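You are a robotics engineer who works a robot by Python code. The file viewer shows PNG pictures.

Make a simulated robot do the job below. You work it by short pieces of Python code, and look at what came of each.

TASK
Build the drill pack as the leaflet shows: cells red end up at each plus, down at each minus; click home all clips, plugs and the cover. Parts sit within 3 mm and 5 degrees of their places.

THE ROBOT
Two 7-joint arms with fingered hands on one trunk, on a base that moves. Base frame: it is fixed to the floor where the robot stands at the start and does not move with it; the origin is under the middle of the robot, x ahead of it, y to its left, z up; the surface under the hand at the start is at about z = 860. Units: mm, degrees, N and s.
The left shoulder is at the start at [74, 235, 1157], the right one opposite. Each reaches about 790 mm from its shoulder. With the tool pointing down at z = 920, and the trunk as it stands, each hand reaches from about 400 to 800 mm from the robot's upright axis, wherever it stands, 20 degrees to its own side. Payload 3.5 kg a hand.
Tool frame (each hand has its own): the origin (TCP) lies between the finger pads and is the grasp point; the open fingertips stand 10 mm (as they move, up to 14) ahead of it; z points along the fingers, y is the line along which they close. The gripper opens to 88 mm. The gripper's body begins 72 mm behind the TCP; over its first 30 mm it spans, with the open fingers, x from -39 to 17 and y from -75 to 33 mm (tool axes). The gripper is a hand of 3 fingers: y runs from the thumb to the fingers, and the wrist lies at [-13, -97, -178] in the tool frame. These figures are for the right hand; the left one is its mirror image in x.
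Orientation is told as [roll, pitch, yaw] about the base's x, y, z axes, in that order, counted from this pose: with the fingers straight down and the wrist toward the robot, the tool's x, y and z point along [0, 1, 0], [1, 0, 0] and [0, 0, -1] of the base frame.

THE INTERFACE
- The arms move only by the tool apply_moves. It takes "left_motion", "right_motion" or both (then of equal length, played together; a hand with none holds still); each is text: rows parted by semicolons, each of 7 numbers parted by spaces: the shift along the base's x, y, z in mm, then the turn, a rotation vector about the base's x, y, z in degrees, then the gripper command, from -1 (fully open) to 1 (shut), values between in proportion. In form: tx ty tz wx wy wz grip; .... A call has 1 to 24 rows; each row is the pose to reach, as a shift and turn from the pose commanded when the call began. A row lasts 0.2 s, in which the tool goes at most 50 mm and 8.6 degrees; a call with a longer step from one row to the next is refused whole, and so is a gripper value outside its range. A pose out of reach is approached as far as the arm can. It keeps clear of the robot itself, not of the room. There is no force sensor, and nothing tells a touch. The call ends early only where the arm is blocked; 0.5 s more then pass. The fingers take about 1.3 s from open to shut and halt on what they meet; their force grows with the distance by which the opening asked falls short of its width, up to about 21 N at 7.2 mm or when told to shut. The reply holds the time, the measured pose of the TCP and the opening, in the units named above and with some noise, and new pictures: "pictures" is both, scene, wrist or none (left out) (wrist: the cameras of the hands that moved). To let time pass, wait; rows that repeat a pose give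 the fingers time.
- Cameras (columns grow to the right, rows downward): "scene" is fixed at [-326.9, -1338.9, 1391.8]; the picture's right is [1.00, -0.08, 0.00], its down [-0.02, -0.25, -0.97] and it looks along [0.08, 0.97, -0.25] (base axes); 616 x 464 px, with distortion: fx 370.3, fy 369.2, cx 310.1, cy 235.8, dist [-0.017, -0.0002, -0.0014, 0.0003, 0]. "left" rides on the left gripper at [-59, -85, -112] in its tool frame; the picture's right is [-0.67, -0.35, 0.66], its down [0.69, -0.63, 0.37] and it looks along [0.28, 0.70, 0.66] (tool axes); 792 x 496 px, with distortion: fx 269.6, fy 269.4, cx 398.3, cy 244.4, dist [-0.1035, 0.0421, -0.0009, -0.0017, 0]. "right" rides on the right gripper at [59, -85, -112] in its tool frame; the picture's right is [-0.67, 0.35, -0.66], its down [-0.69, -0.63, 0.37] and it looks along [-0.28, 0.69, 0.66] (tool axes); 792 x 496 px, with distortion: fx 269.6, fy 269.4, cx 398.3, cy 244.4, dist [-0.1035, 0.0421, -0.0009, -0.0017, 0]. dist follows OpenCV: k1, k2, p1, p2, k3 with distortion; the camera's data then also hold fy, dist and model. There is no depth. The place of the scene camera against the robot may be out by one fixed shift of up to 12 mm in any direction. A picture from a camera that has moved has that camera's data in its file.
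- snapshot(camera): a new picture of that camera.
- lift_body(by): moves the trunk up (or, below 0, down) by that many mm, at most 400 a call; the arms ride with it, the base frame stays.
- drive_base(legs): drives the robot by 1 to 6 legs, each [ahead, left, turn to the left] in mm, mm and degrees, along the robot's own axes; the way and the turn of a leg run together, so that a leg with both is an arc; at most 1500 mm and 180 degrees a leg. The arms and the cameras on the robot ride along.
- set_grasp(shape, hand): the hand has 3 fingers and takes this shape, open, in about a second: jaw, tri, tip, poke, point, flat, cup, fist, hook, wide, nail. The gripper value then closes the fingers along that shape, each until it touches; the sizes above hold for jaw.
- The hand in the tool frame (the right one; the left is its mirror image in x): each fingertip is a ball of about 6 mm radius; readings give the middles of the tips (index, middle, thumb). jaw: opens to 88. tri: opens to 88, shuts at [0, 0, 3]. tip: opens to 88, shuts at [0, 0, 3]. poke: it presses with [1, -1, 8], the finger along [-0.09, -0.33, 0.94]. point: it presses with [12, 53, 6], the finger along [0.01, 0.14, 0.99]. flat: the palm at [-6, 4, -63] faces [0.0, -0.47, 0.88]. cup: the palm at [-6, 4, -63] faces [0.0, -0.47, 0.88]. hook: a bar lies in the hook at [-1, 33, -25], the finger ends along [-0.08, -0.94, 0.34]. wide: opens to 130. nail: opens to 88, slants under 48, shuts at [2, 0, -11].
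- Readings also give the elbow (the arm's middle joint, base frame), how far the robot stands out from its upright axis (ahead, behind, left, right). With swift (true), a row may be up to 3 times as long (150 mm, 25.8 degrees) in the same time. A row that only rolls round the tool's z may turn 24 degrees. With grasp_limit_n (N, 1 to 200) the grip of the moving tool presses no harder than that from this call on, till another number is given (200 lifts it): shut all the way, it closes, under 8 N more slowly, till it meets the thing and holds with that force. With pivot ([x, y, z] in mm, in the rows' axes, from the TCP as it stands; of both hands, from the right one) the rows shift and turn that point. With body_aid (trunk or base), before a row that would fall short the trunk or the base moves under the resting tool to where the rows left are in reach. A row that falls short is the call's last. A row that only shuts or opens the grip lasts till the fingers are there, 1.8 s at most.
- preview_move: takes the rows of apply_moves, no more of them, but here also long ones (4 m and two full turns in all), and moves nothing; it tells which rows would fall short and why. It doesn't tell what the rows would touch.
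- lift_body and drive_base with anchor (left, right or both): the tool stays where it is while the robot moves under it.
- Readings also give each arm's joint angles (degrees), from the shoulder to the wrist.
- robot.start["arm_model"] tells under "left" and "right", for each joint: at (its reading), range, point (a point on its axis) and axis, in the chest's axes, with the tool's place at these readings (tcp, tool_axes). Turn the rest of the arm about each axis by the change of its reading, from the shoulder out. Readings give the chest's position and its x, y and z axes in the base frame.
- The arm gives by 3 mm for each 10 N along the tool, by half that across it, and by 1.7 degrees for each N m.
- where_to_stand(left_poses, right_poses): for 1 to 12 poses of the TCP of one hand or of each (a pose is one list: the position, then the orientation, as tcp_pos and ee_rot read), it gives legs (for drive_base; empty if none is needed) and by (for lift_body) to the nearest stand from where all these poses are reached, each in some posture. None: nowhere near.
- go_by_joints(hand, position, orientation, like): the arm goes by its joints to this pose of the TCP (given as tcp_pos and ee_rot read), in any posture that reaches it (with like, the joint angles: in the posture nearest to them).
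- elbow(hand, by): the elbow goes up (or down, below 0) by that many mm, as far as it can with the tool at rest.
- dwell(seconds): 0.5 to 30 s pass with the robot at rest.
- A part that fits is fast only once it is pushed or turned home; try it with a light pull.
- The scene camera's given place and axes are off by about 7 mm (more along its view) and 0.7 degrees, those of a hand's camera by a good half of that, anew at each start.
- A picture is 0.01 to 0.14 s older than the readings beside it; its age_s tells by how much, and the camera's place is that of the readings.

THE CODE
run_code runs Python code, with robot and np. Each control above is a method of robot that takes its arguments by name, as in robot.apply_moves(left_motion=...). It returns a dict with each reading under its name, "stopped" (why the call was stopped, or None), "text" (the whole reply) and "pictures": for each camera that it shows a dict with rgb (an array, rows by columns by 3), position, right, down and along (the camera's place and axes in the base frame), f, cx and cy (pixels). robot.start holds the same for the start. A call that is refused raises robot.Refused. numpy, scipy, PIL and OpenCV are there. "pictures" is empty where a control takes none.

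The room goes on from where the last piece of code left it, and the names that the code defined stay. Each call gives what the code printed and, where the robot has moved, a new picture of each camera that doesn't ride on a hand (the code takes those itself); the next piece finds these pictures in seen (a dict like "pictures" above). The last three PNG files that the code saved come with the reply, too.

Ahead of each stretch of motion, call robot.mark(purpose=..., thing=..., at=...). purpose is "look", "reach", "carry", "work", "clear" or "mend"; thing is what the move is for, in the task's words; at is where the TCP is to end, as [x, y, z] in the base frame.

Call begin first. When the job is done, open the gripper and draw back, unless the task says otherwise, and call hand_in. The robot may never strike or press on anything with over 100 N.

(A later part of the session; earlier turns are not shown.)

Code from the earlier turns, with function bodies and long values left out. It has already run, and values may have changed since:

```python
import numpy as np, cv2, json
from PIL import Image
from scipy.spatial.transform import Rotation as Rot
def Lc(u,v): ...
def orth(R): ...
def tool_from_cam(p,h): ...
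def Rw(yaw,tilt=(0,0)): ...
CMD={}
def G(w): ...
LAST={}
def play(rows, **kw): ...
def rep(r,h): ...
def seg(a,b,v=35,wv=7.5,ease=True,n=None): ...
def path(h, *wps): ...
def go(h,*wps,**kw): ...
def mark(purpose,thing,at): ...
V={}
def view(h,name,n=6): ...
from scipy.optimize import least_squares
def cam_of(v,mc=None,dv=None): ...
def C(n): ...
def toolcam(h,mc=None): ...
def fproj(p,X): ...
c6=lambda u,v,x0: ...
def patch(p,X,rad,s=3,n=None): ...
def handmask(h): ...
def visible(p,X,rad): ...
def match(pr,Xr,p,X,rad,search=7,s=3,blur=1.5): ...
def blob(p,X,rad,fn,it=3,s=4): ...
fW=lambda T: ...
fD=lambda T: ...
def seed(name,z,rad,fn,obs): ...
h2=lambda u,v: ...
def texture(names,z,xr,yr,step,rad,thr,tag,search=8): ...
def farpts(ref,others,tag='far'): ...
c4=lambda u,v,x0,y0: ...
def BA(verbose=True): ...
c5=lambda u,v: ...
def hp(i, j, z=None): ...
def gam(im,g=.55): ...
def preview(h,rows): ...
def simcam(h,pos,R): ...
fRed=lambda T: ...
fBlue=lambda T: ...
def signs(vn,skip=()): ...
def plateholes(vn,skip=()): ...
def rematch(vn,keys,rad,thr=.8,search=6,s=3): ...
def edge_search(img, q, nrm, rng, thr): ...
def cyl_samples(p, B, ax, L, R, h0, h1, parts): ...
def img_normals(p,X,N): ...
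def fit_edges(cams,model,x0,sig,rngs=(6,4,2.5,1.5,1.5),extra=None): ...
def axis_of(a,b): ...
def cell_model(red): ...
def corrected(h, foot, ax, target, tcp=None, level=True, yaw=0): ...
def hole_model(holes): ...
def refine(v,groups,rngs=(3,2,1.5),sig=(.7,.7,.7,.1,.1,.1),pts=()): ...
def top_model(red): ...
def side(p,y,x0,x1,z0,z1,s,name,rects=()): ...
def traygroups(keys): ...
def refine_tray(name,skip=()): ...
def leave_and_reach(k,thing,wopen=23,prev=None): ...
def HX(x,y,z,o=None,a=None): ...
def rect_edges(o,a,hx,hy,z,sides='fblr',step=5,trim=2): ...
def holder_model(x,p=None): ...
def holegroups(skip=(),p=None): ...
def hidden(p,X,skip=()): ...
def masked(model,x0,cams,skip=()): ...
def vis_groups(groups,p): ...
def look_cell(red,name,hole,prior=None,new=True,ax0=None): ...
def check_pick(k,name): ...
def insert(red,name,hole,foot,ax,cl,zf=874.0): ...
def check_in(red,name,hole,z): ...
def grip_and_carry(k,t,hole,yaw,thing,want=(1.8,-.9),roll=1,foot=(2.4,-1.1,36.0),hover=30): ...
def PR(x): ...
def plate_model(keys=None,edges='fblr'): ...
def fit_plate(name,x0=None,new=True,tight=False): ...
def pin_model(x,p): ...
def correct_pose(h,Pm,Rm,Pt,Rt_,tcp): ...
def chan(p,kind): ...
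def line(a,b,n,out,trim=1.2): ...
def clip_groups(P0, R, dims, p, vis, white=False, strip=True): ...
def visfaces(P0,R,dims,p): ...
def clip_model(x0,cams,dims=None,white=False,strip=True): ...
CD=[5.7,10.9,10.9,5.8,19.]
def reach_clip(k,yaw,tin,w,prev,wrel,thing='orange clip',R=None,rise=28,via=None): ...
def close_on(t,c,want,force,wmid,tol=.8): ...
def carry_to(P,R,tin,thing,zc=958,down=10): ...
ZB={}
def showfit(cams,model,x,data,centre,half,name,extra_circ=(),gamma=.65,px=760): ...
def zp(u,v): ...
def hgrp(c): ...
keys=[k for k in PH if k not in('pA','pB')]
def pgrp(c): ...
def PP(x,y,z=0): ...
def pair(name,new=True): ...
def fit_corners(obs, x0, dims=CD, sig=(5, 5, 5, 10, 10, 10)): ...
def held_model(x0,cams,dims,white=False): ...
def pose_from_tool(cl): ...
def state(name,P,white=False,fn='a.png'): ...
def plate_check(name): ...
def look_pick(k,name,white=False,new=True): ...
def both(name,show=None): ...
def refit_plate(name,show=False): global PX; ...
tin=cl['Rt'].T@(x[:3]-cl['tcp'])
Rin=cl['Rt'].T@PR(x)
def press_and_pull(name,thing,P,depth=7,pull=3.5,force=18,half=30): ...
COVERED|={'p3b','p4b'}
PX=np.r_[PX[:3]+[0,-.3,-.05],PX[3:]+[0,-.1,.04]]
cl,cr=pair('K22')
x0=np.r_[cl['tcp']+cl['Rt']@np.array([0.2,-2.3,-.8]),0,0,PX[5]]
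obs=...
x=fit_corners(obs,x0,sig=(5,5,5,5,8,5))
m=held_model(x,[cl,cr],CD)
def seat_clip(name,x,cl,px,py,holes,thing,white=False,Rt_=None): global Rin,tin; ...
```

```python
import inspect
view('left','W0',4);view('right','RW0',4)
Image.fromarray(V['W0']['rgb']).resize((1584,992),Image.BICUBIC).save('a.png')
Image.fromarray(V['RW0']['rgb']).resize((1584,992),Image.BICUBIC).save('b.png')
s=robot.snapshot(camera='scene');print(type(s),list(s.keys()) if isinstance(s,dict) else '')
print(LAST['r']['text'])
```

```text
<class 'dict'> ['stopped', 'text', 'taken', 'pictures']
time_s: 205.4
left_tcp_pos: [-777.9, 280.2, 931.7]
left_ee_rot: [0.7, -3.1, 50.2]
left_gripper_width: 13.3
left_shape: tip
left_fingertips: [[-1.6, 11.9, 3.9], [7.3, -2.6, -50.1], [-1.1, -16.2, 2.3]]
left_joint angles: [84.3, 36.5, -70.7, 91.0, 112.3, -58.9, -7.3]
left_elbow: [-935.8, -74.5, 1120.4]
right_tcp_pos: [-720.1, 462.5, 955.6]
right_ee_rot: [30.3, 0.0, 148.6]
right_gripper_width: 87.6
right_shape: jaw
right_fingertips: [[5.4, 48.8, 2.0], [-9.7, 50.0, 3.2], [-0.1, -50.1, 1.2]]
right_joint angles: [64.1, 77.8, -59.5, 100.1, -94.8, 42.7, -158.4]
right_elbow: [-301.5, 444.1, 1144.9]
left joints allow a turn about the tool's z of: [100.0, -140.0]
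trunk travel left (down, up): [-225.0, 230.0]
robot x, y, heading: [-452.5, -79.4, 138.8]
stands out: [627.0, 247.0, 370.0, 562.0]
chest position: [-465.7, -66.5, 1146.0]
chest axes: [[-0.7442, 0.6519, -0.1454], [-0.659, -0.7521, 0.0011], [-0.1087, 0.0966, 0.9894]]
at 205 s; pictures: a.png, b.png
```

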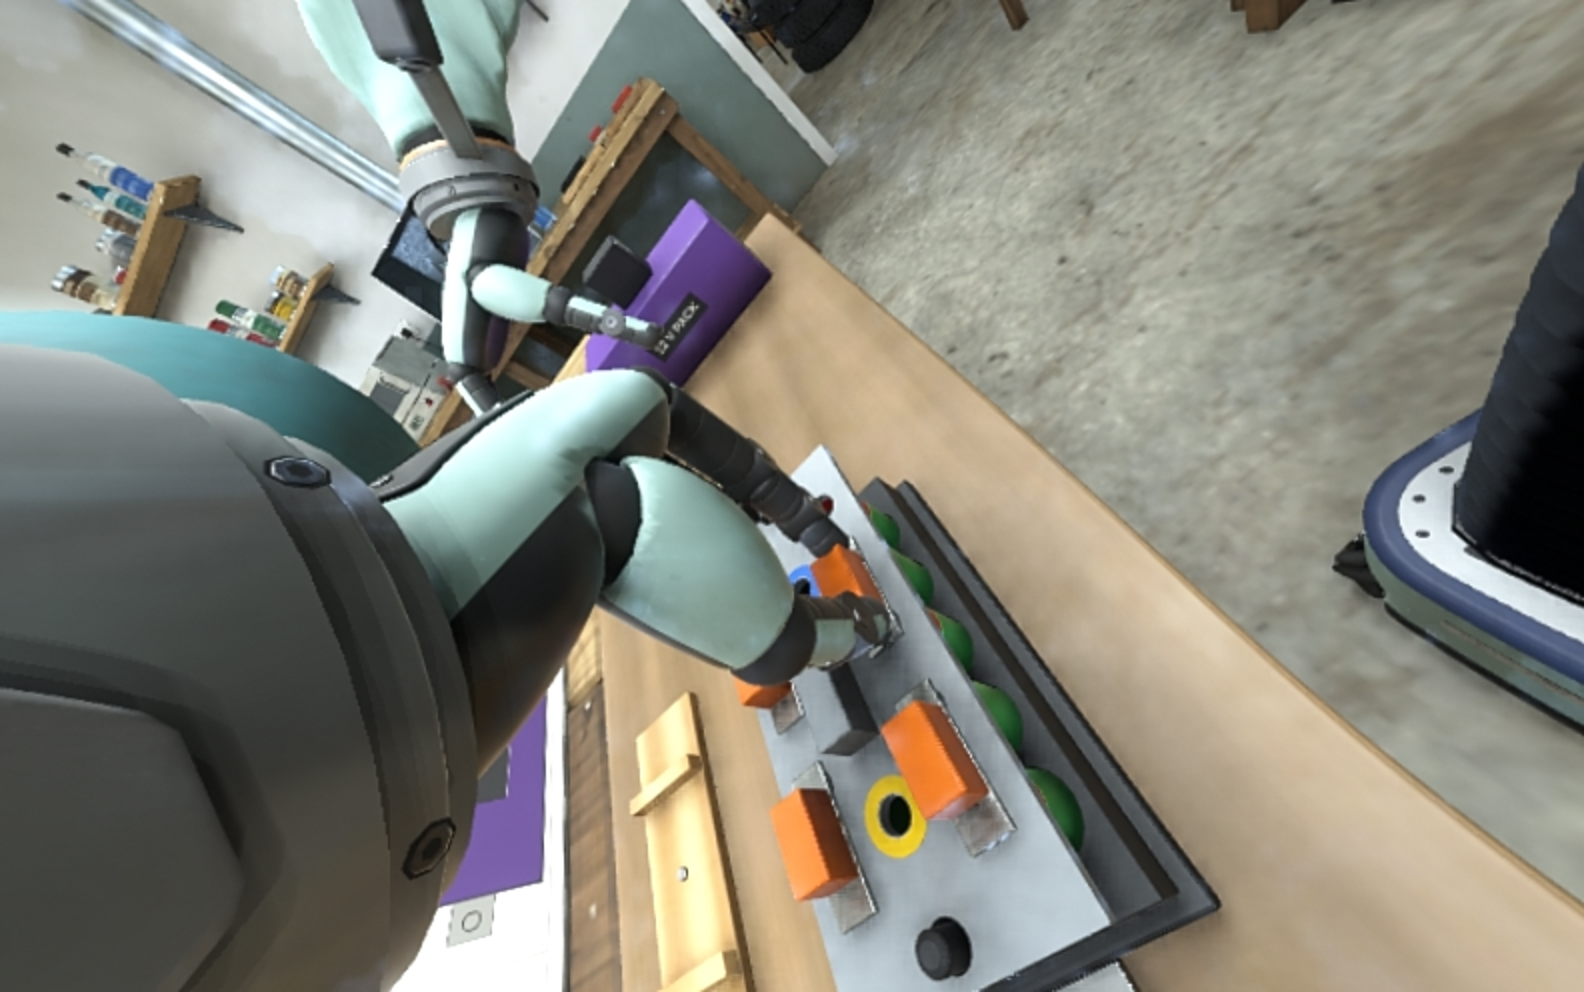

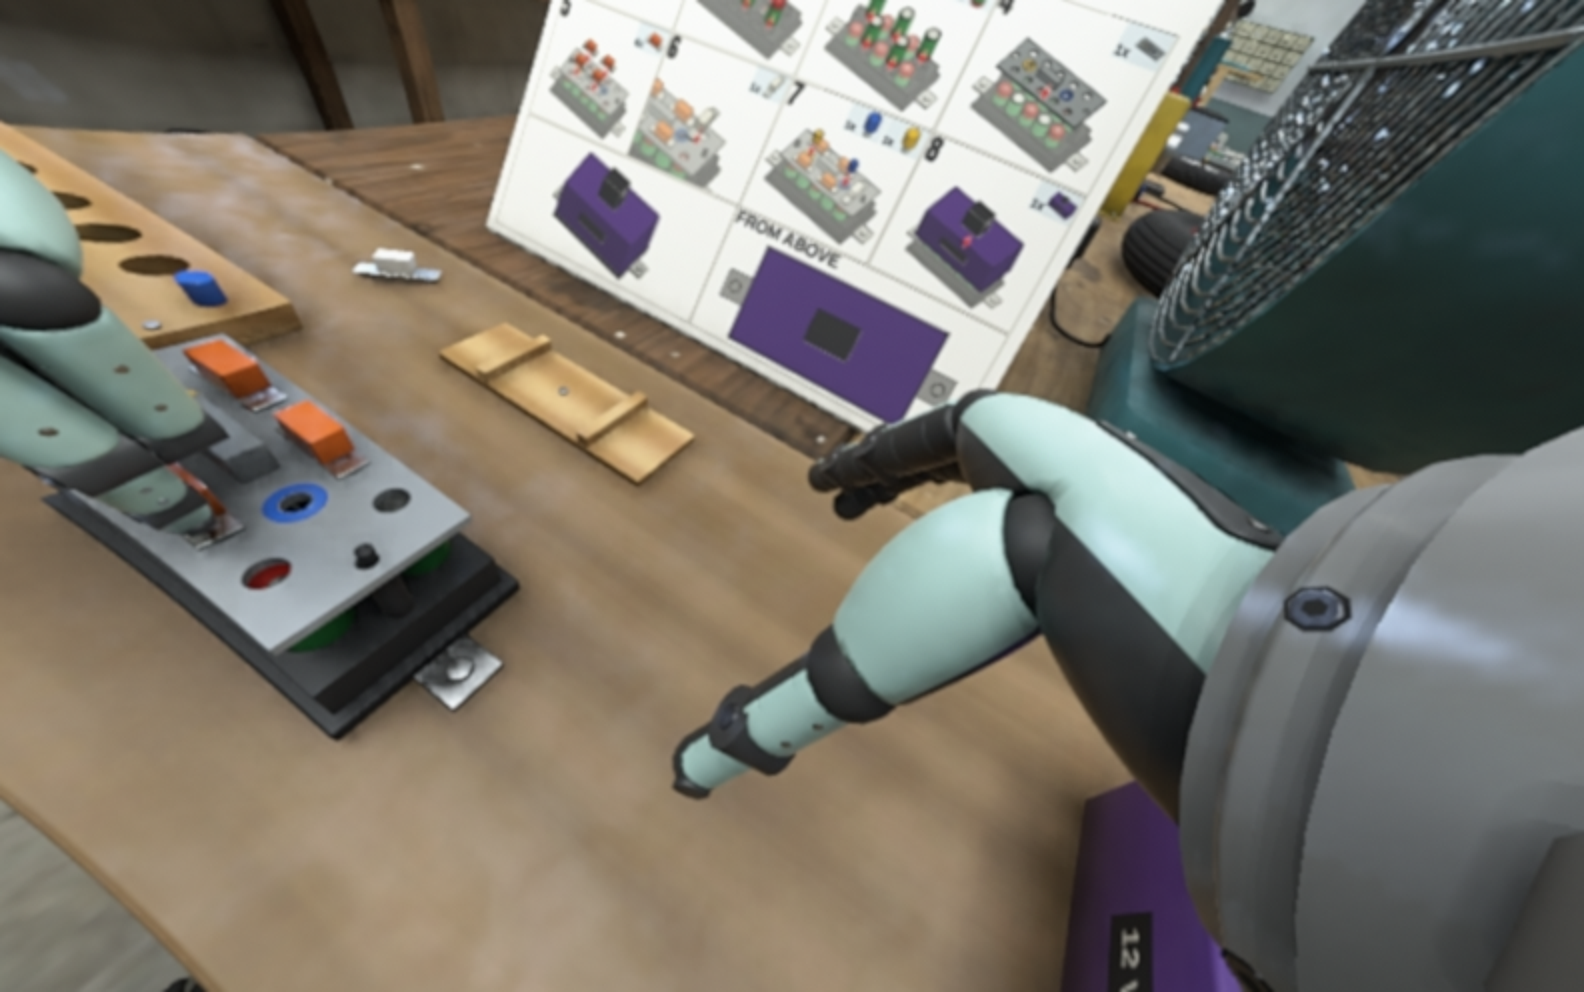

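```python
go('left',dict(d=[0,0,-3.5],n=1))
reach_clip('w',-48.4,[.3,-.8,-1.9],37,'orange clip',29,thing='white clip')
x,c,t=look_pick('w','K24',white=True)
Image.fromarray(V['K24']['rgb']).resize((1584,992),Image.BICUBIC).save('a.png')
view('right','RK24',4);px_,cr=plate_check('RK24')
showfit([cr],None,None,None,PP(0,-20,5),50,'c.png',px=900,gamma=.85)
```

```text
t 205.9 left cmd [482.  -55.4 926.9] meas [482.1 -54.8 930. ] [  0.6  -3.2 -88.4] w 13.3 [[-1.6, 11.9, 3.9], [7.3, -2.6, -50.1], [-1.1, -16.2, 2.3]]
t 207.8 left cmd [482.  -55.4 954.9] meas [481.5 -56.1 956.7] [  0.7  -3.1 -88.5] w 29.0 [[0.3, 21.5, 2.7], [7.0, -2.6, -39.6], [-0.2, -22.1, 3.1]]
t 211.0 left cmd [658.9 136.8 875.9] meas [658.5 135.7 878.3] [ -0.   -0.1 -48.6] w 35.9 [[0.0, 24.6, 3.1], [7.0, -2.6, -39.6], [-0.5, -25.4, 2.8]]
clip [657.4 138.9 878.7   0.   -0.   41.6] (34, 26) shift [-0.5  0.5  0.1  0.   0.   0. ] in tool [ 1.1 -2.3 -1.7] tcp [658.1 136.4 877. ] yaw [ -0.   -0.2 -48.7]
plate [501.8, -39.28, 915.41, 0.45, 0.14, 0.9] (69, 67)
at 211 s; pictures: scene, b.png, a.png, c.png
```

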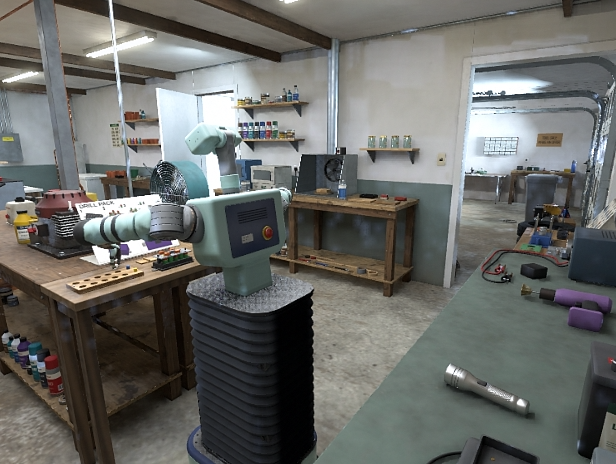

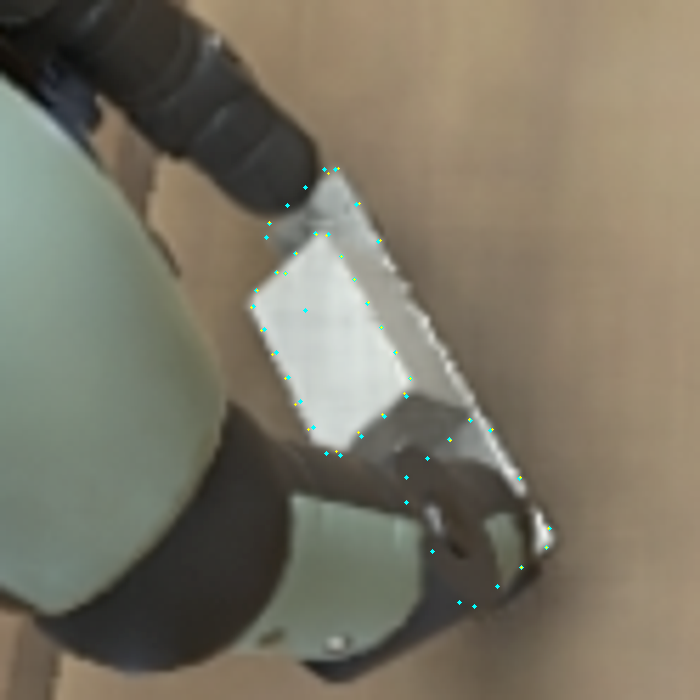

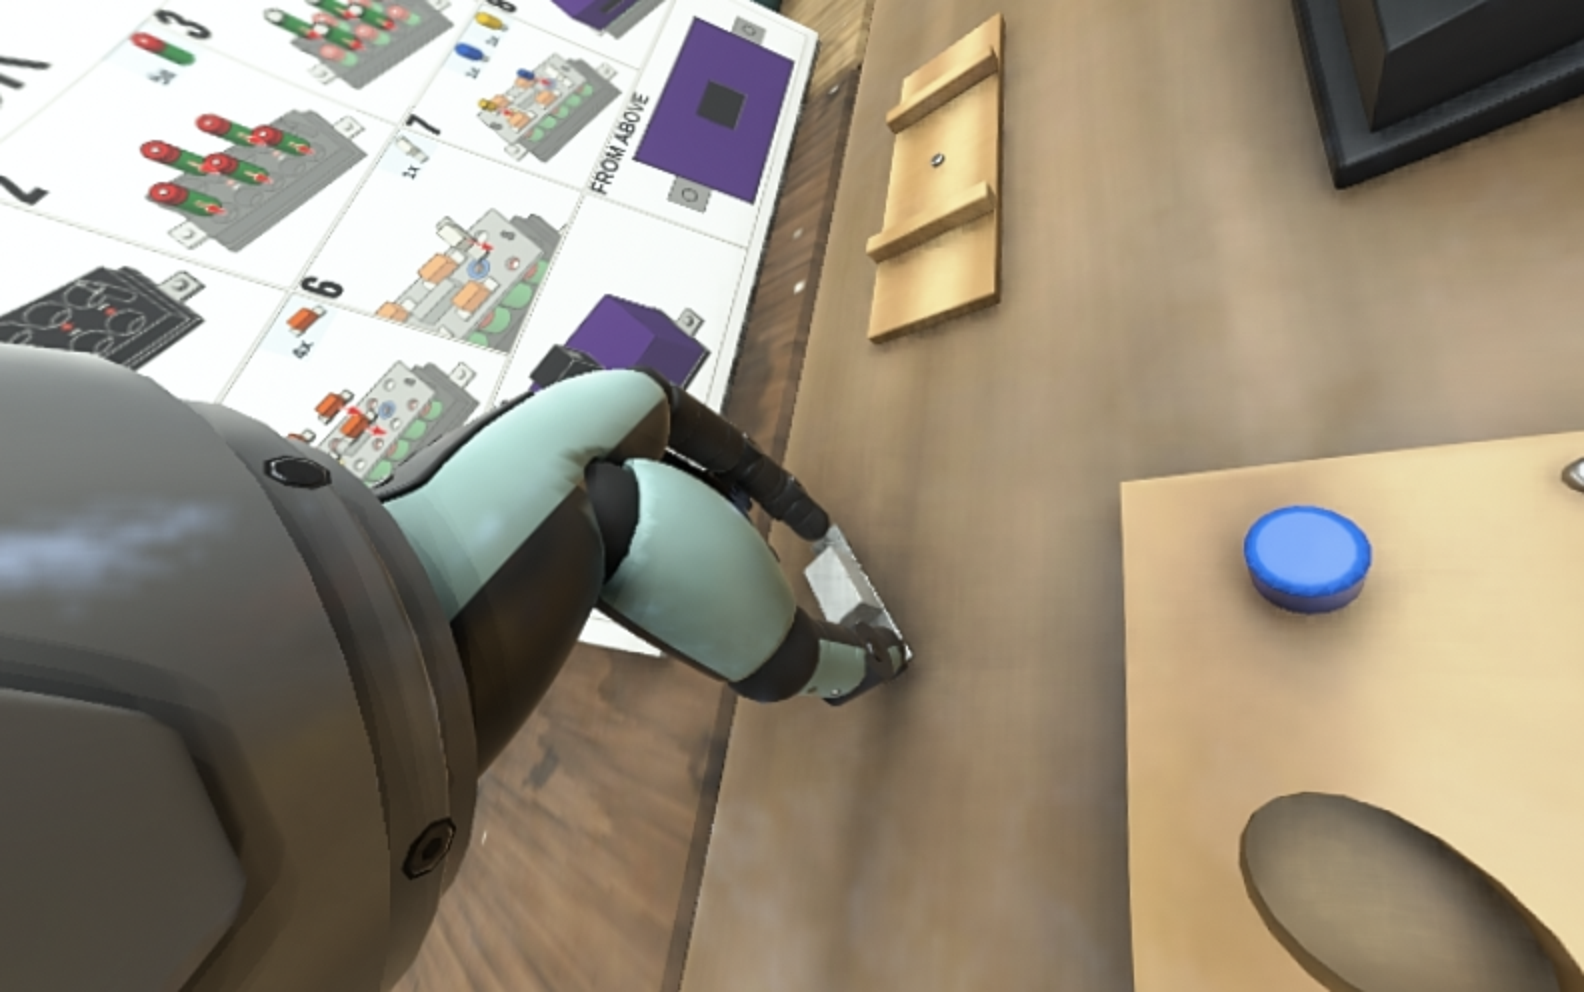

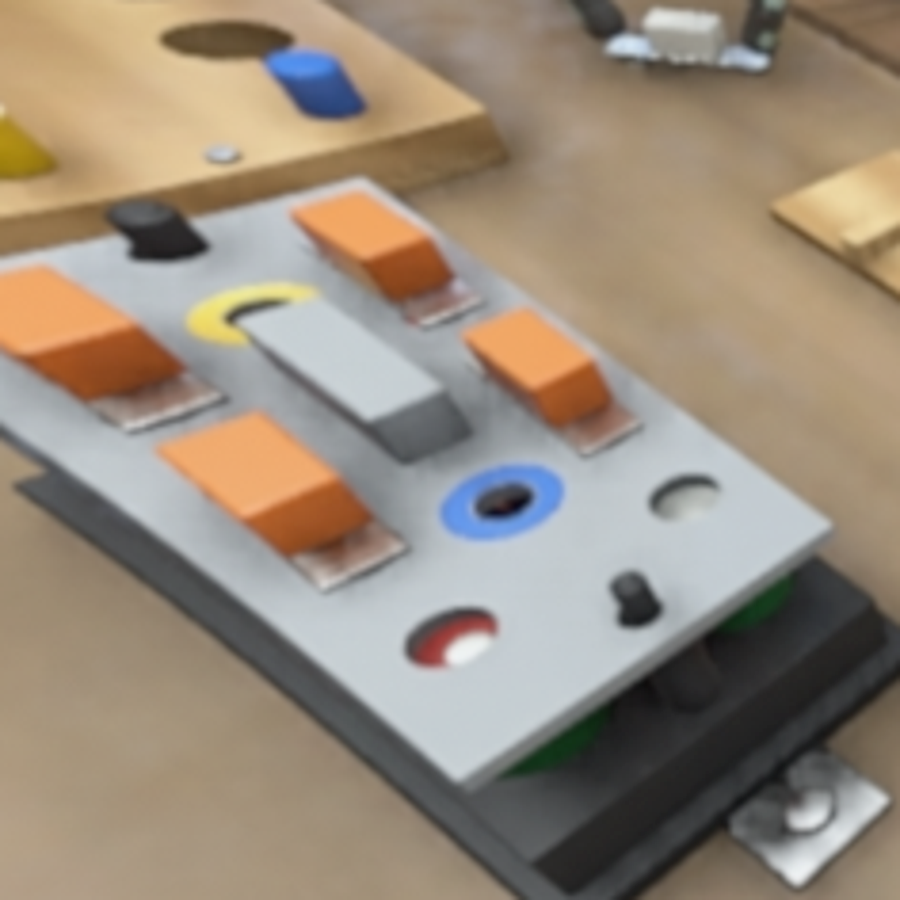

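```python
close_on(t,c,[.2,-.8,-1.3],12,32)
x,c,t=look_pick('w','K25',white=True)
w=LAST['r']['left_gripper_width'];print(w)
assert 11<w<22
PX=px_.copy()
```

```text
t 212.7 left cmd [658.6 138.4 875.9] meas [656.7 137.7 877.7] [ -0.   -0.1 -48.6] w 16.4 [[-0.3, 14.3, 2.9], [8.0, -3.4, -43.6], [-0.3, -15.2, 2.4]]
clip [655.6 139.7 878.7   0.   -0.   41.3] (27, 23) shift [-2.2  1.4  0.1  0.   0.  -0.3] in tool [-0.  -1.9 -2.2] tcp [656.9 138.3 876.5] yaw [  0.1  -0.1 -48.6]
16.4
at 213 s; pictures: scene, b.png
```

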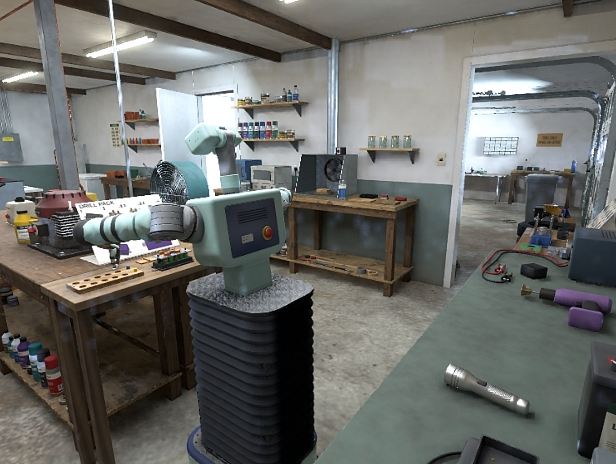

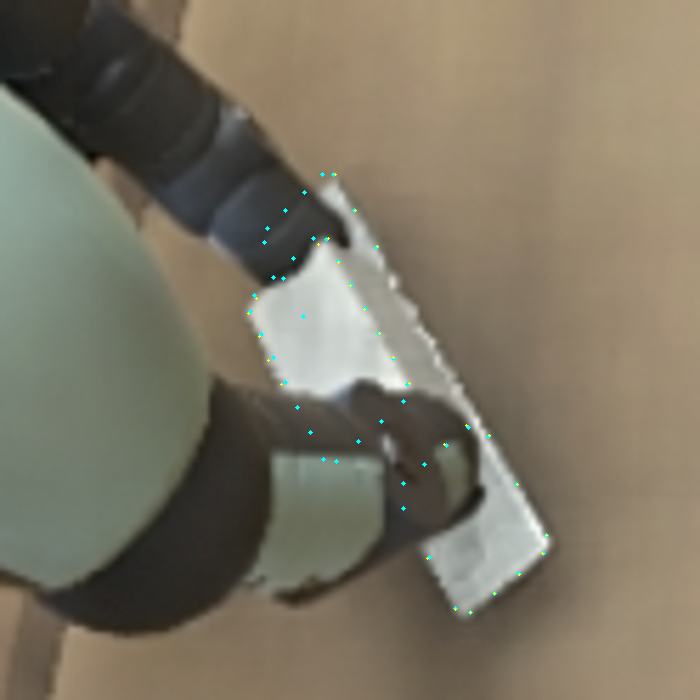

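```python
tin=t.copy();Rin=c['Rt'].T@PR(x)
carry_to(PP(0,-52,22.5),Rw(PX[5]+.1),tin,'white clip')
cl,cr,x=state('K26',PP(0,-52,10),True)
print(PP(0,-52,22.5))
Image.fromarray(V['K26']['rgb']).resize((1584,992),Image.BICUBIC).save('c.png')
```

```text
t 216.5 left cmd [505.3 -92.2 933.5] meas [505.4 -92.  936.4] [0.2 0.1 0.8] w 16.1 [[-0.3, 14.3, 2.9], [7.1, -2.1, -48.7], [-0.9, -15.3, 3.3]]
([-0.36, 1.26, 0.03, -0.09, -0.11, -0.03], 76, 58) ([-0.89, -0.43, 0.39, -0.02, 0.05, -0.12], 81, 74)
by tool [502.1 -90.6 937.8  -0.   -0.2  90.7] tcp [504.1 -90.6 935.6] tcp-cmd [-1.3  1.6  2.1]
[502.7 -91.4 937.5]
at 216 s; pictures: scene, a.png, c.png
```

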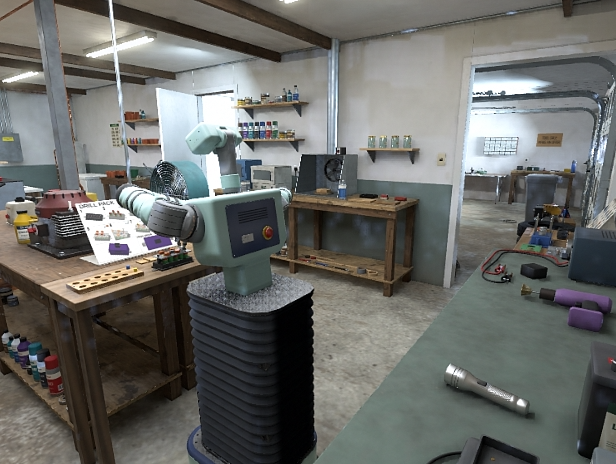

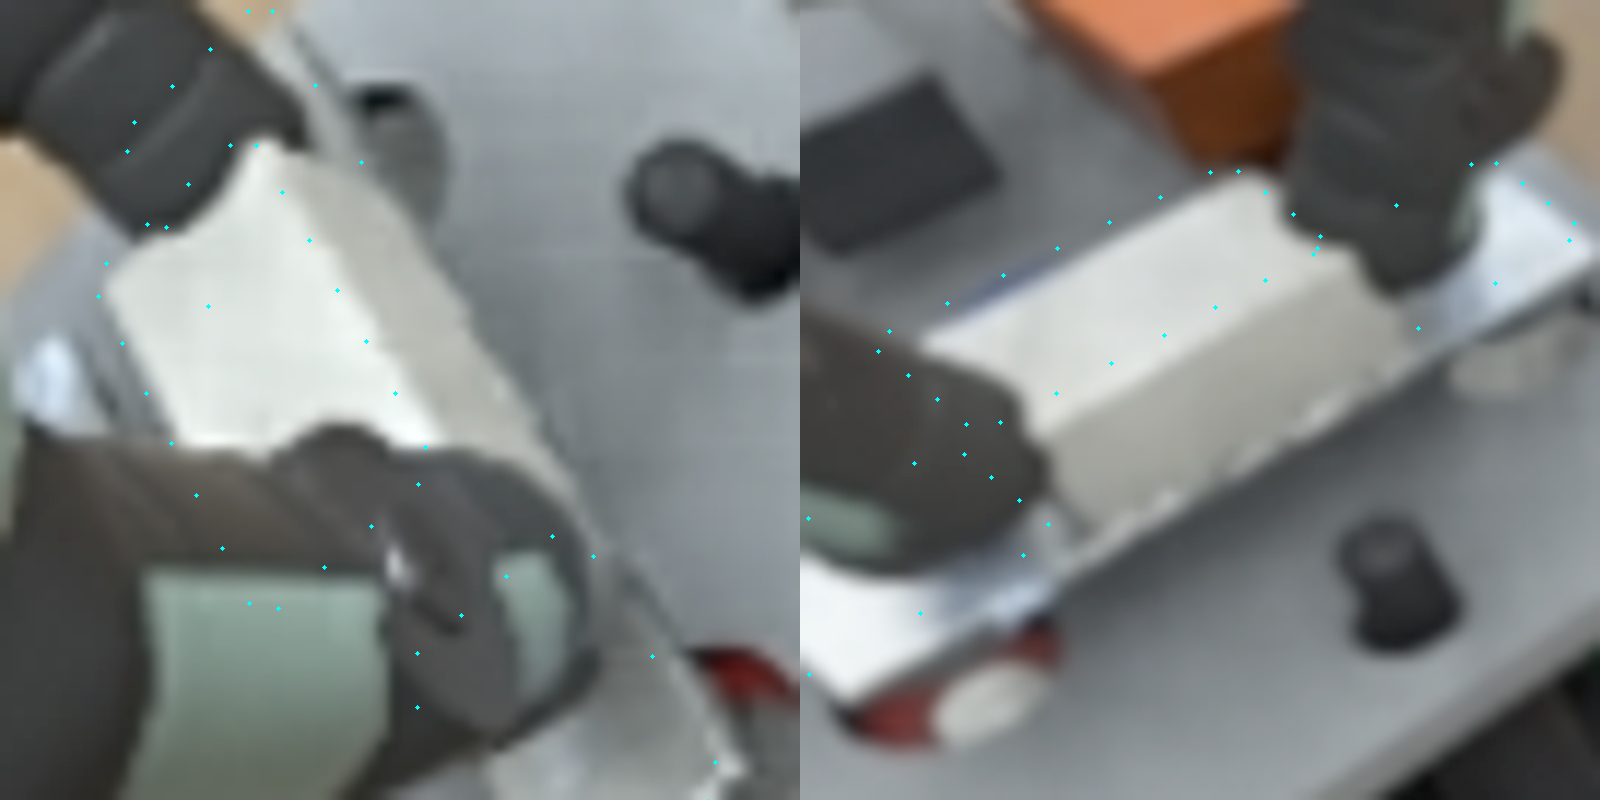

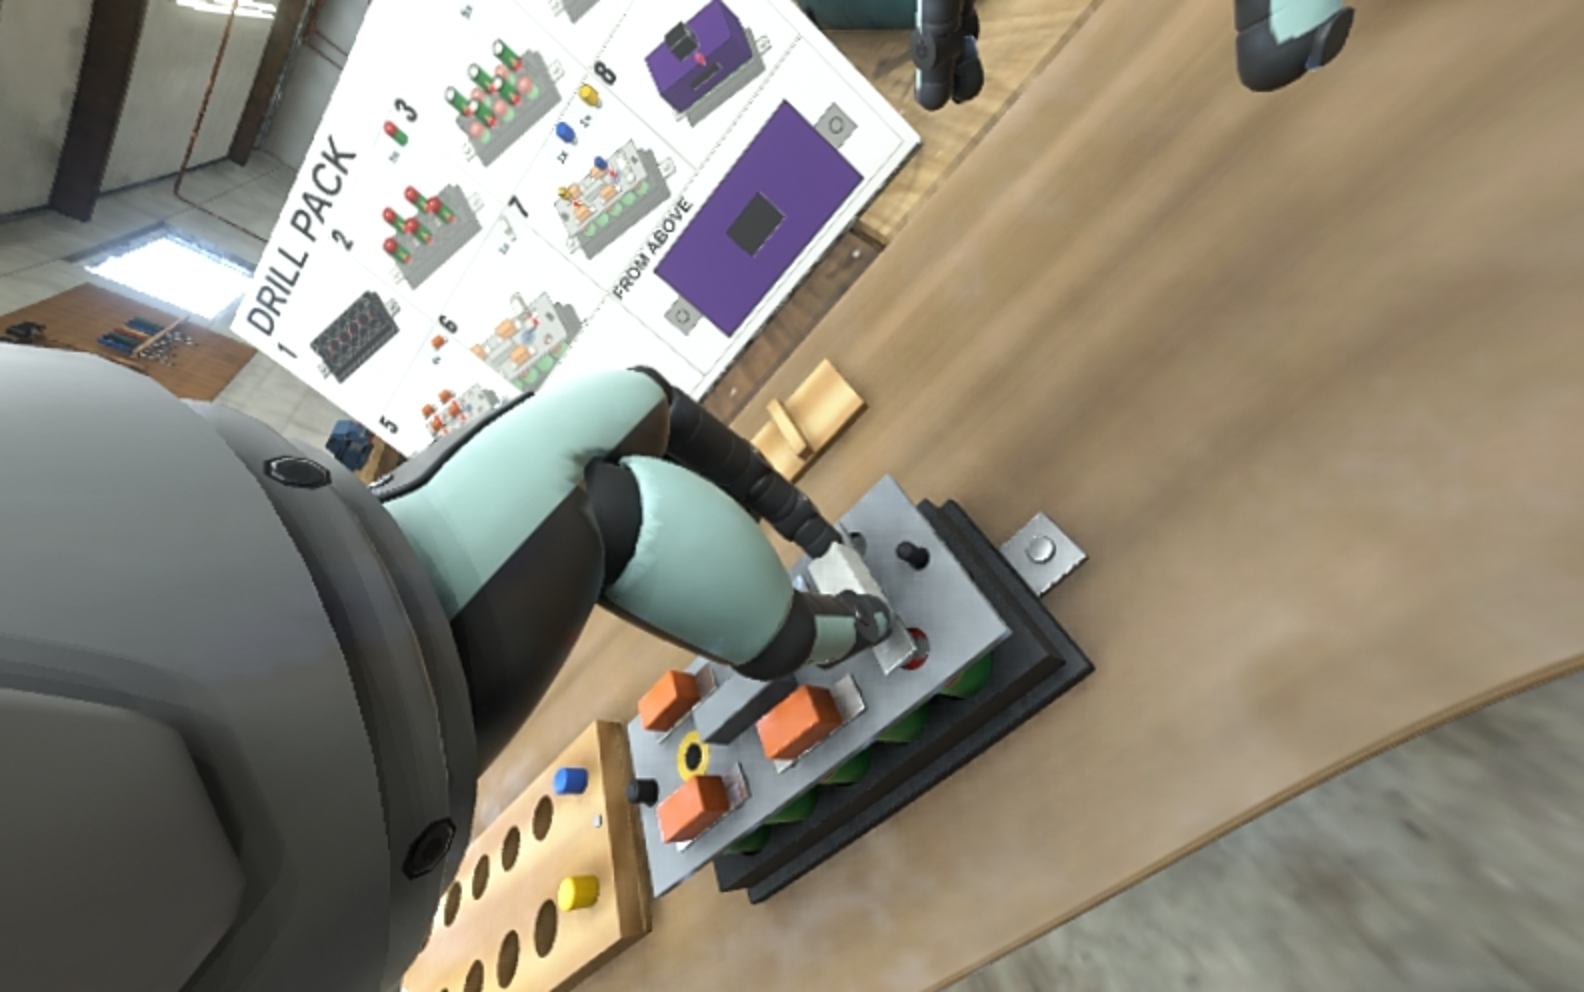

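```python
showfit([cl,cr],None,None,None,PP(0,-52,13),30,'a.png',px=800,gamma=1.1,extra_circ=[(PP(20,-52),5.9,[0,0,1]),(PP(-20,-52),5.9,[0,0,1])])
hw,hl,hb,sw,sl=CD[:4]+[26]
for ci,c_ in enumerate([cl,cr]):
    box,s,px=ZB[ci]
    for k,(a,b,z) in {'t':(hw,hl,0),'b':(hw,hl,-hb),'s':(sw,sl,-hb)}.items():
        for su in(1,-1):
            for sv in(1,-1):
                u=(fproj(c_,x[:3]+PR(x)@[su*a,sv*b,z])[0]+.5-box[:2])*s-.5+[ci*px,0];print(ci,(su,k,sv),u.round(0))
```

```text
0 (1, 't', 1) [319. 582.]
0 (1, 't', -1) [187. 315.]
0 (-1, 't', 1) [456. 461.]
0 (-1, 't', -1) [309. 199.]
0 (1, 'b', 1) [426. 616.]
0 (1, 'b', -1) [292. 359.]
0 (-1, 'b', 1) [559. 502.]
0 (-1, 'b', -1) [410. 249.]
0 (1, 's', 1) [534. 825.]
0 (1, 's', -1) [210. 205.]
0 (-1, 's', 1) [680. 706.]
0 (-1, 's', -1) [321.  97.]
1 (1, 't', 1) [966. 377.]
1 (1, 't', -1) [1234.  244.]
1 (-1, 't', 1) [1049.  446.]
1 (-1, 't', -1) [1311.  305.]
1 (1, 'b', 1) [1030.  453.]
1 (1, 'b', -1) [1279.  321.]
1 (-1, 'b', 1) [1109.  520.]
1 (-1, 'b', -1) [1352.  380.]
1 (1, 's', 1) [820. 560.]
1 (1, 's', -1) [1426.  239.]
1 (-1, 's', 1) [906. 633.]
1 (-1, 's', -1) [1499.  295.]
at 216 s; pictures: a.png
```

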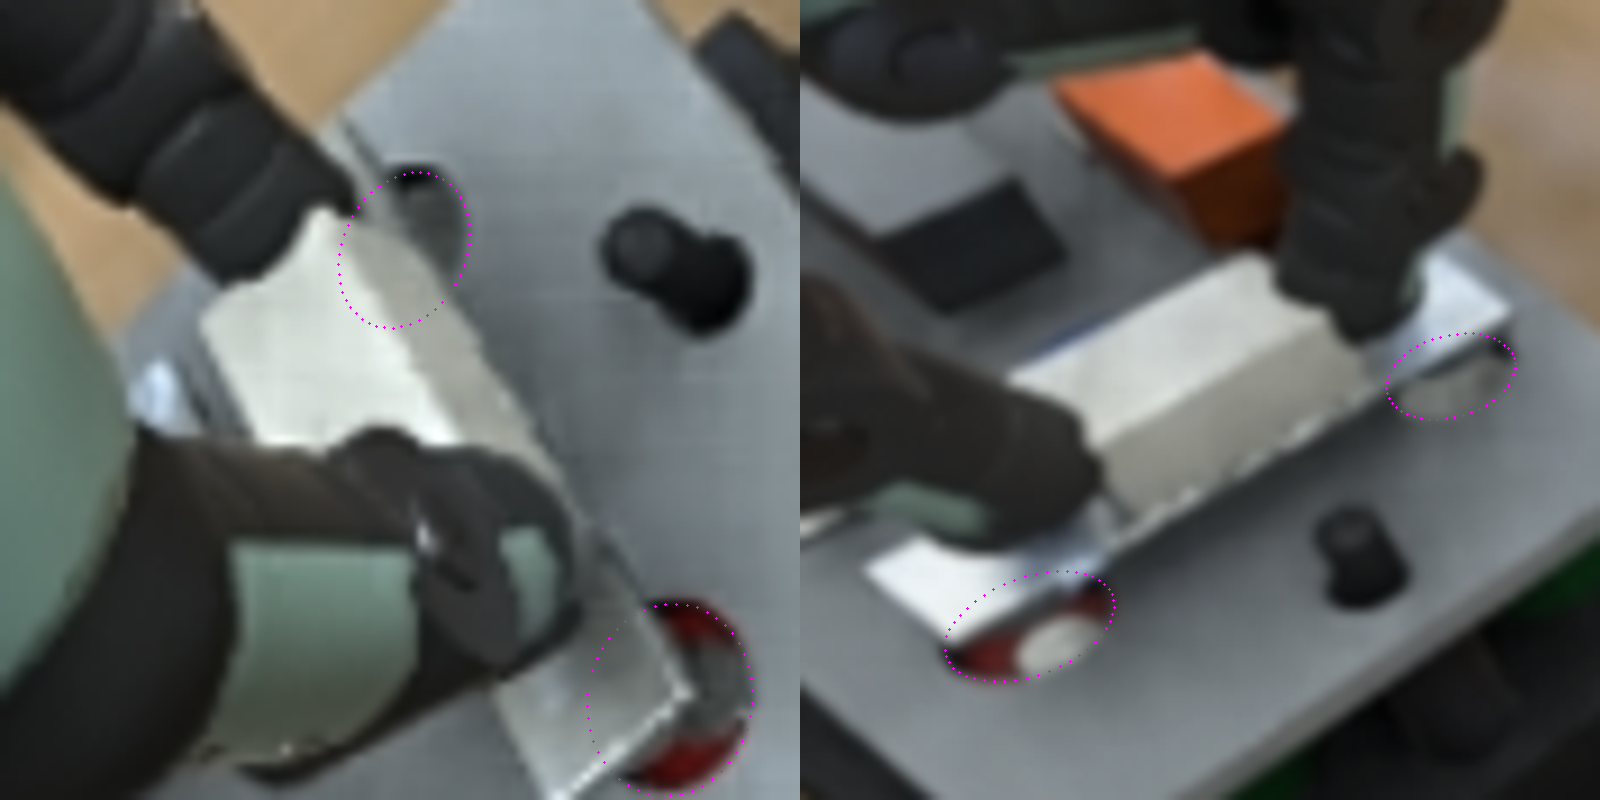

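```python
obs=[(cl,(1,'t',-1),zp(198,320)),(cl,(-1,'t',-1),zp(322,205)),(cl,(-1,'s',1),zp(692,692)),(cl,(1,'s',1),zp(553,808)),(cl,(-1,'s',-1),zp(338,112)),
(cr,(1,'t',1),zp(1005,378)),(cr,(1,'t',-1),zp(1253,250)),(cr,(-1,'t',-1),zp(1330,315)),(cr,(-1,'t',1),zp(1090,450)),(cr,(1,'s',1),zp(860,570)),(cr,(-1,'s',1),zp(950,645)),(cr,(-1,'s',-1),zp(1513,310)),(cr,(-1,'b',-1),zp(1368,388)),(cr,(-1,'b',1),zp(1137,525))]
for sl in(24.5,25,25.5,26):
    xf=fit_corners(obs,x,dims=CD[:4]+[sl])
xf=fit_corners(obs,x,dims=CD[:4]+[25.]);print(PP(0,-52,22.5),PX)
print(Rot.from_matrix(PR(PX).T@PR(xf)).as_euler('xyz',degrees=True))
```

```text
corners [503.06, -90.39, 935.27, -0.15, 0.06, 91.55] [ 0.6 -0.  -0.  -0.2 -0.9 -1.9 -1.2 -1.5  0.2  0.6 -1.7  1.7 -0.2  0.8 -0.1 -0.1 -1.9  0.8  2.2 -1.5  1.7 -2.2 -2.2  0.1  0.3 -0.  -0.3  0.5]
corners [503.12, -90.36, 935.23, 0.35, 0.22, 91.66] [ 0.7  0.  -0.  -0.1 -0.5 -1.2 -0.8 -0.8  0.   0.3 -1.6  1.6 -0.1  0.9 -0.  -0.1 -1.8  0.7  0.9 -1.   0.5 -1.7 -1.5 -0.1  0.3  0.1 -0.4  0.5]
corners [503.32, -90.23, 934.98, 0.65, 0.2, 91.93] [ 0.7  0.1 -0.  -0.  -0.1 -0.7 -0.4 -0.1 -0.3  0.1 -1.2  1.6  0.2  1.   0.3 -0.1 -1.3  0.6  0.2 -0.4 -0.1 -1.2 -0.7 -0.4  0.5  0.1 -0.   0.4]
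corners [503.66, -90.07, 934.7, 0.97, -0.4, 92.4] [ 0.6  0.2 -0.2  0.   0.2 -0.3 -0.2  0.3 -0.8  0.  -0.6  1.4  0.6  0.8  0.9 -0.2 -0.4  0.4 -0.3 -0.1 -0.3 -0.9  0.1 -0.9  0.8 -0.1  0.6  0.2]
corners [503.12, -90.36, 935.23, 0.35, 0.22, 91.66] [ 0.7  0.  -0.  -0.1 -0.5 -1.2 -0.8 -0.8  0.   0.3 -1.6  1.6 -0.1  0.9 -0.  -0.1 -1.8  0.7  0.9 -1.   0.5 -1.7 -1.5 -0.1  0.3  0.1 -0.4  0.5]
[502.7 -91.4 937.5] [501.8 -39.3 915.4   0.5   0.1   0.9]
[ 0.2  0.7 90.8]
at 216 s; pictures: none, as the robot has not moved
```

```python
raw=[(0 if c_ is cl else 1,k,u) for c_,k,u in obs]
cl,cr=refit_plate('K26')
obs=[([cl,cr][i],k,u) for i,k,u in raw]
print(V['K26']['dv'],V['RK26']['dv'],cl['tcp'],pose_from_tool(cl))
def fit_free(obs,x0,d0):
    def f(y):
        hw,hl,hb,sw,sl=y[6:]
        def pt(su,k,sv): return {'t':[su*hw,sv*hl,0],'b':[su*hw,sv*hl,-hb],'s':[su*sw,sv*sl,-hb]}[k]
        return np.r_[np.concatenate([(fproj(c,y[:3]+PR(y)@np.array(pt(*k)))[0]-u)/.4 for c,k,u in obs]),(y[:6]-x0)/[5,5,5,10,10,10],(y[6:]-d0)/[.3,.4,.3,.3,1]]
    s=least_squares(f,np.r_[x0,d0],loss='soft_l1');print(s.x.round(2).tolist(),(f(s.x)[:-11]*.4).round(1));return s.x
y=fit_free(obs,x,np.array(CD[:4]+[25.5]))
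print(PR(PX).T@(y[:3]-PX[:3]),Rot.from_matrix(PR(PX).T@PR(y)).as_euler('xyz',degrees=True))
showfit([cl,cr],plate_model([k for k in keys if k not in COVERED],'fbr'),PX,None,PP(0,-45,5),42,'a.png',px=800,gamma=1)
```

```text
plate [501.79, -39.47, 915.51, 0.45, 0.15, 0.92] (40, 38)
PX [501.72, -40.53, 916.45, 0.15, 0.29, 0.98] (92, 82)
[-0.4  0.5  0.4 -0.1 -0.1 -0. ] [-0.9 -0.5  0.2  0.   0.  -0.1] [504.  -91.4 936. ] [502.  -91.4 938.2  -0.   -0.2  90.7]
[503.37, -91.23, 935.99, 0.71, -1.4, 91.97, 5.63, 10.47, 11.56, 5.76, 25.75] [ 0.4 -0.1 -0.2 -0.   0.  -0.3 -0.5  0.1 -0.5  0.1 -0.3  0.7 -0.1  0.8  0.1  0.  -0.2 -0.1 -0.1 -0.1 -0.1 -0.6  0.1 -0.4  0.3  0.7  1.1  0.2]
[  0.7 -50.7  19.7] [ 0.4 -1.3 91. ]
at 216 s; pictures: a.png
```

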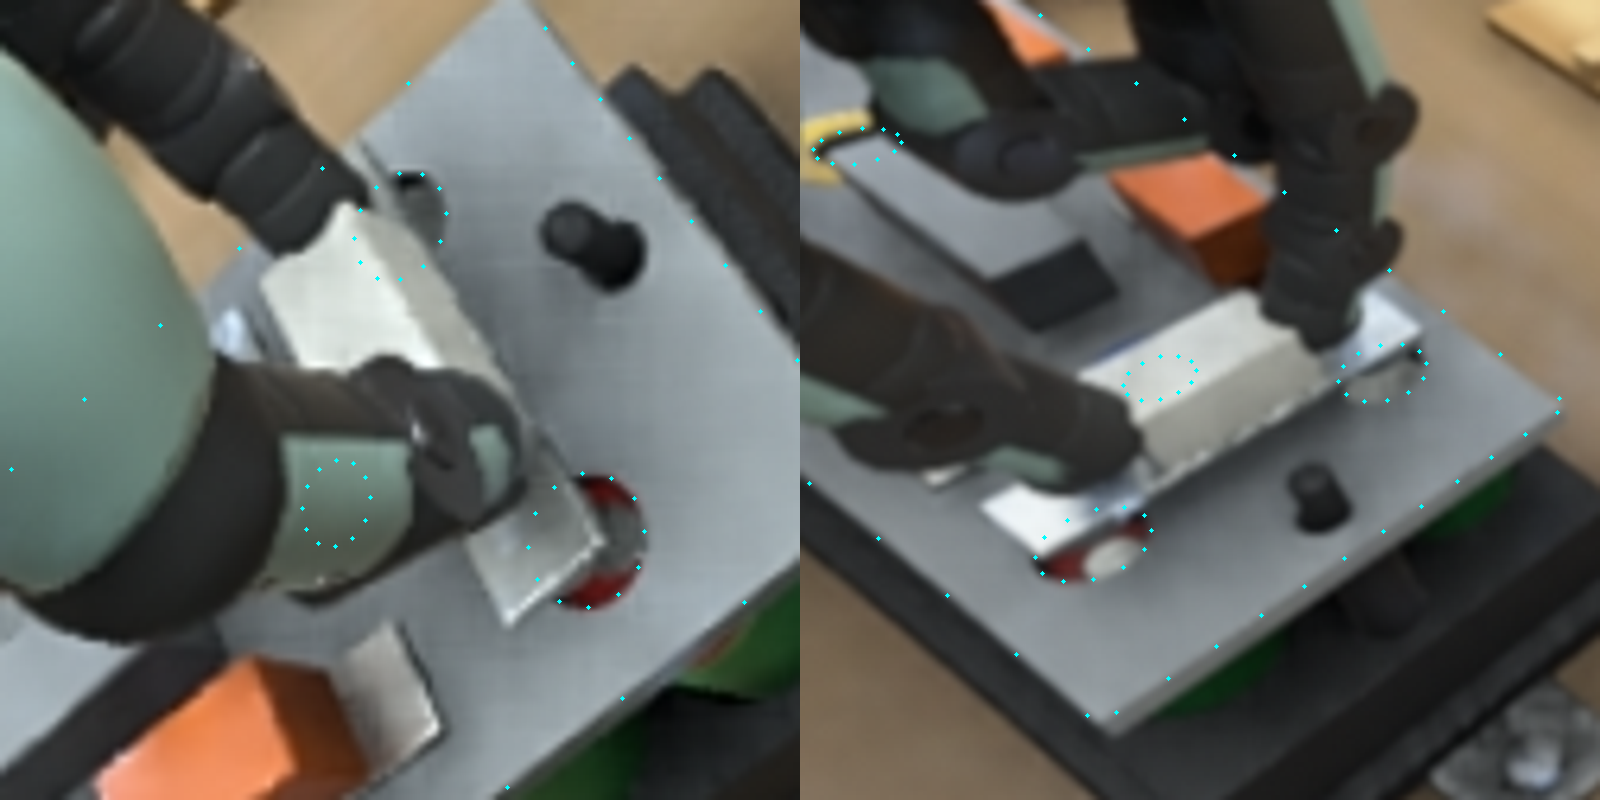

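```python
PX=np.array([501.8,-39.4,915.5,.4,.2,.93])
cl,cr=pair('K26',new=False)
Rrel=Rot.from_euler('xyz',[.3,-.5,90.8],degrees=True).as_matrix()
x=np.r_[PP(.7,-50.75,19.8),Rot.from_matrix(PR(PX)@Rrel).as_euler('xyz',degrees=True)]
Rt_=PR(PX)@Rot.from_euler('z',90,degrees=True).as_matrix()
tin=cl['Rt'].T@(x[:3]-cl['tcp']);Rin=cl['Rt'].T@PR(x);print(tin)
pos,R=correct_pose('left',x[:3],PR(x),PP(0,-52,18.0),Rt_,cl['tcp']);print(pos-CMD['left']['p'],R.as_euler('xyz',degrees=True))
go('left',dict(p=pos,R=R,n=2))
cl,cr,x=state('K27a',PP(0,-52,8),True,'c.png');e=PP(0,-52)-x[:3];print('off',-e)
showfit([cl,cr],held_model(x,[cl,cr],CD[:4]+[25.7],True),x,None,PP(0,-52,10),30,'a.png',px=800,gamma=1.1,extra_circ=[(PP(20,-52),5.9,[0,0,1]),(PP(-20,-52),5.9,[0,0,1])])
```

```text
([-0.33, 1.27, -0.06, -0.08, -0.11, -0.04], 74, 58) ([-0.85, -0.42, 0.41, -0.03, 0.06, -0.11], 81, 75)
[ 0.3 -0.7  0.6]
[-0.7 -1.3 -1.8] [-0.5 -0.3  0.2]
t 217.4 left cmd [504.6 -93.4 931.7] meas [503.8 -94.6 933.4] [-0.4 -0.5  0.3] w 16.1 [[-0.3, 14.3, 2.9], [7.1, -2.1, -48.7], [-0.9, -15.3, 3.3]]
([-1.15, 1.03, 0.4, 0.01, -0.14, -0.02], 69, 59) ([-0.79, -0.48, 0.39, -0.02, 0.05, -0.09], 82, 73)
by tool [503.1 -92.5 933.4   0.   -0.4  91.3] tcp [503.8 -92.8 934. ] tcp-cmd [-0.9  0.7  2.3]
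off [ 0.4 -1.1 18.3]
at 217 s; pictures: scene, c.png, a.png
```

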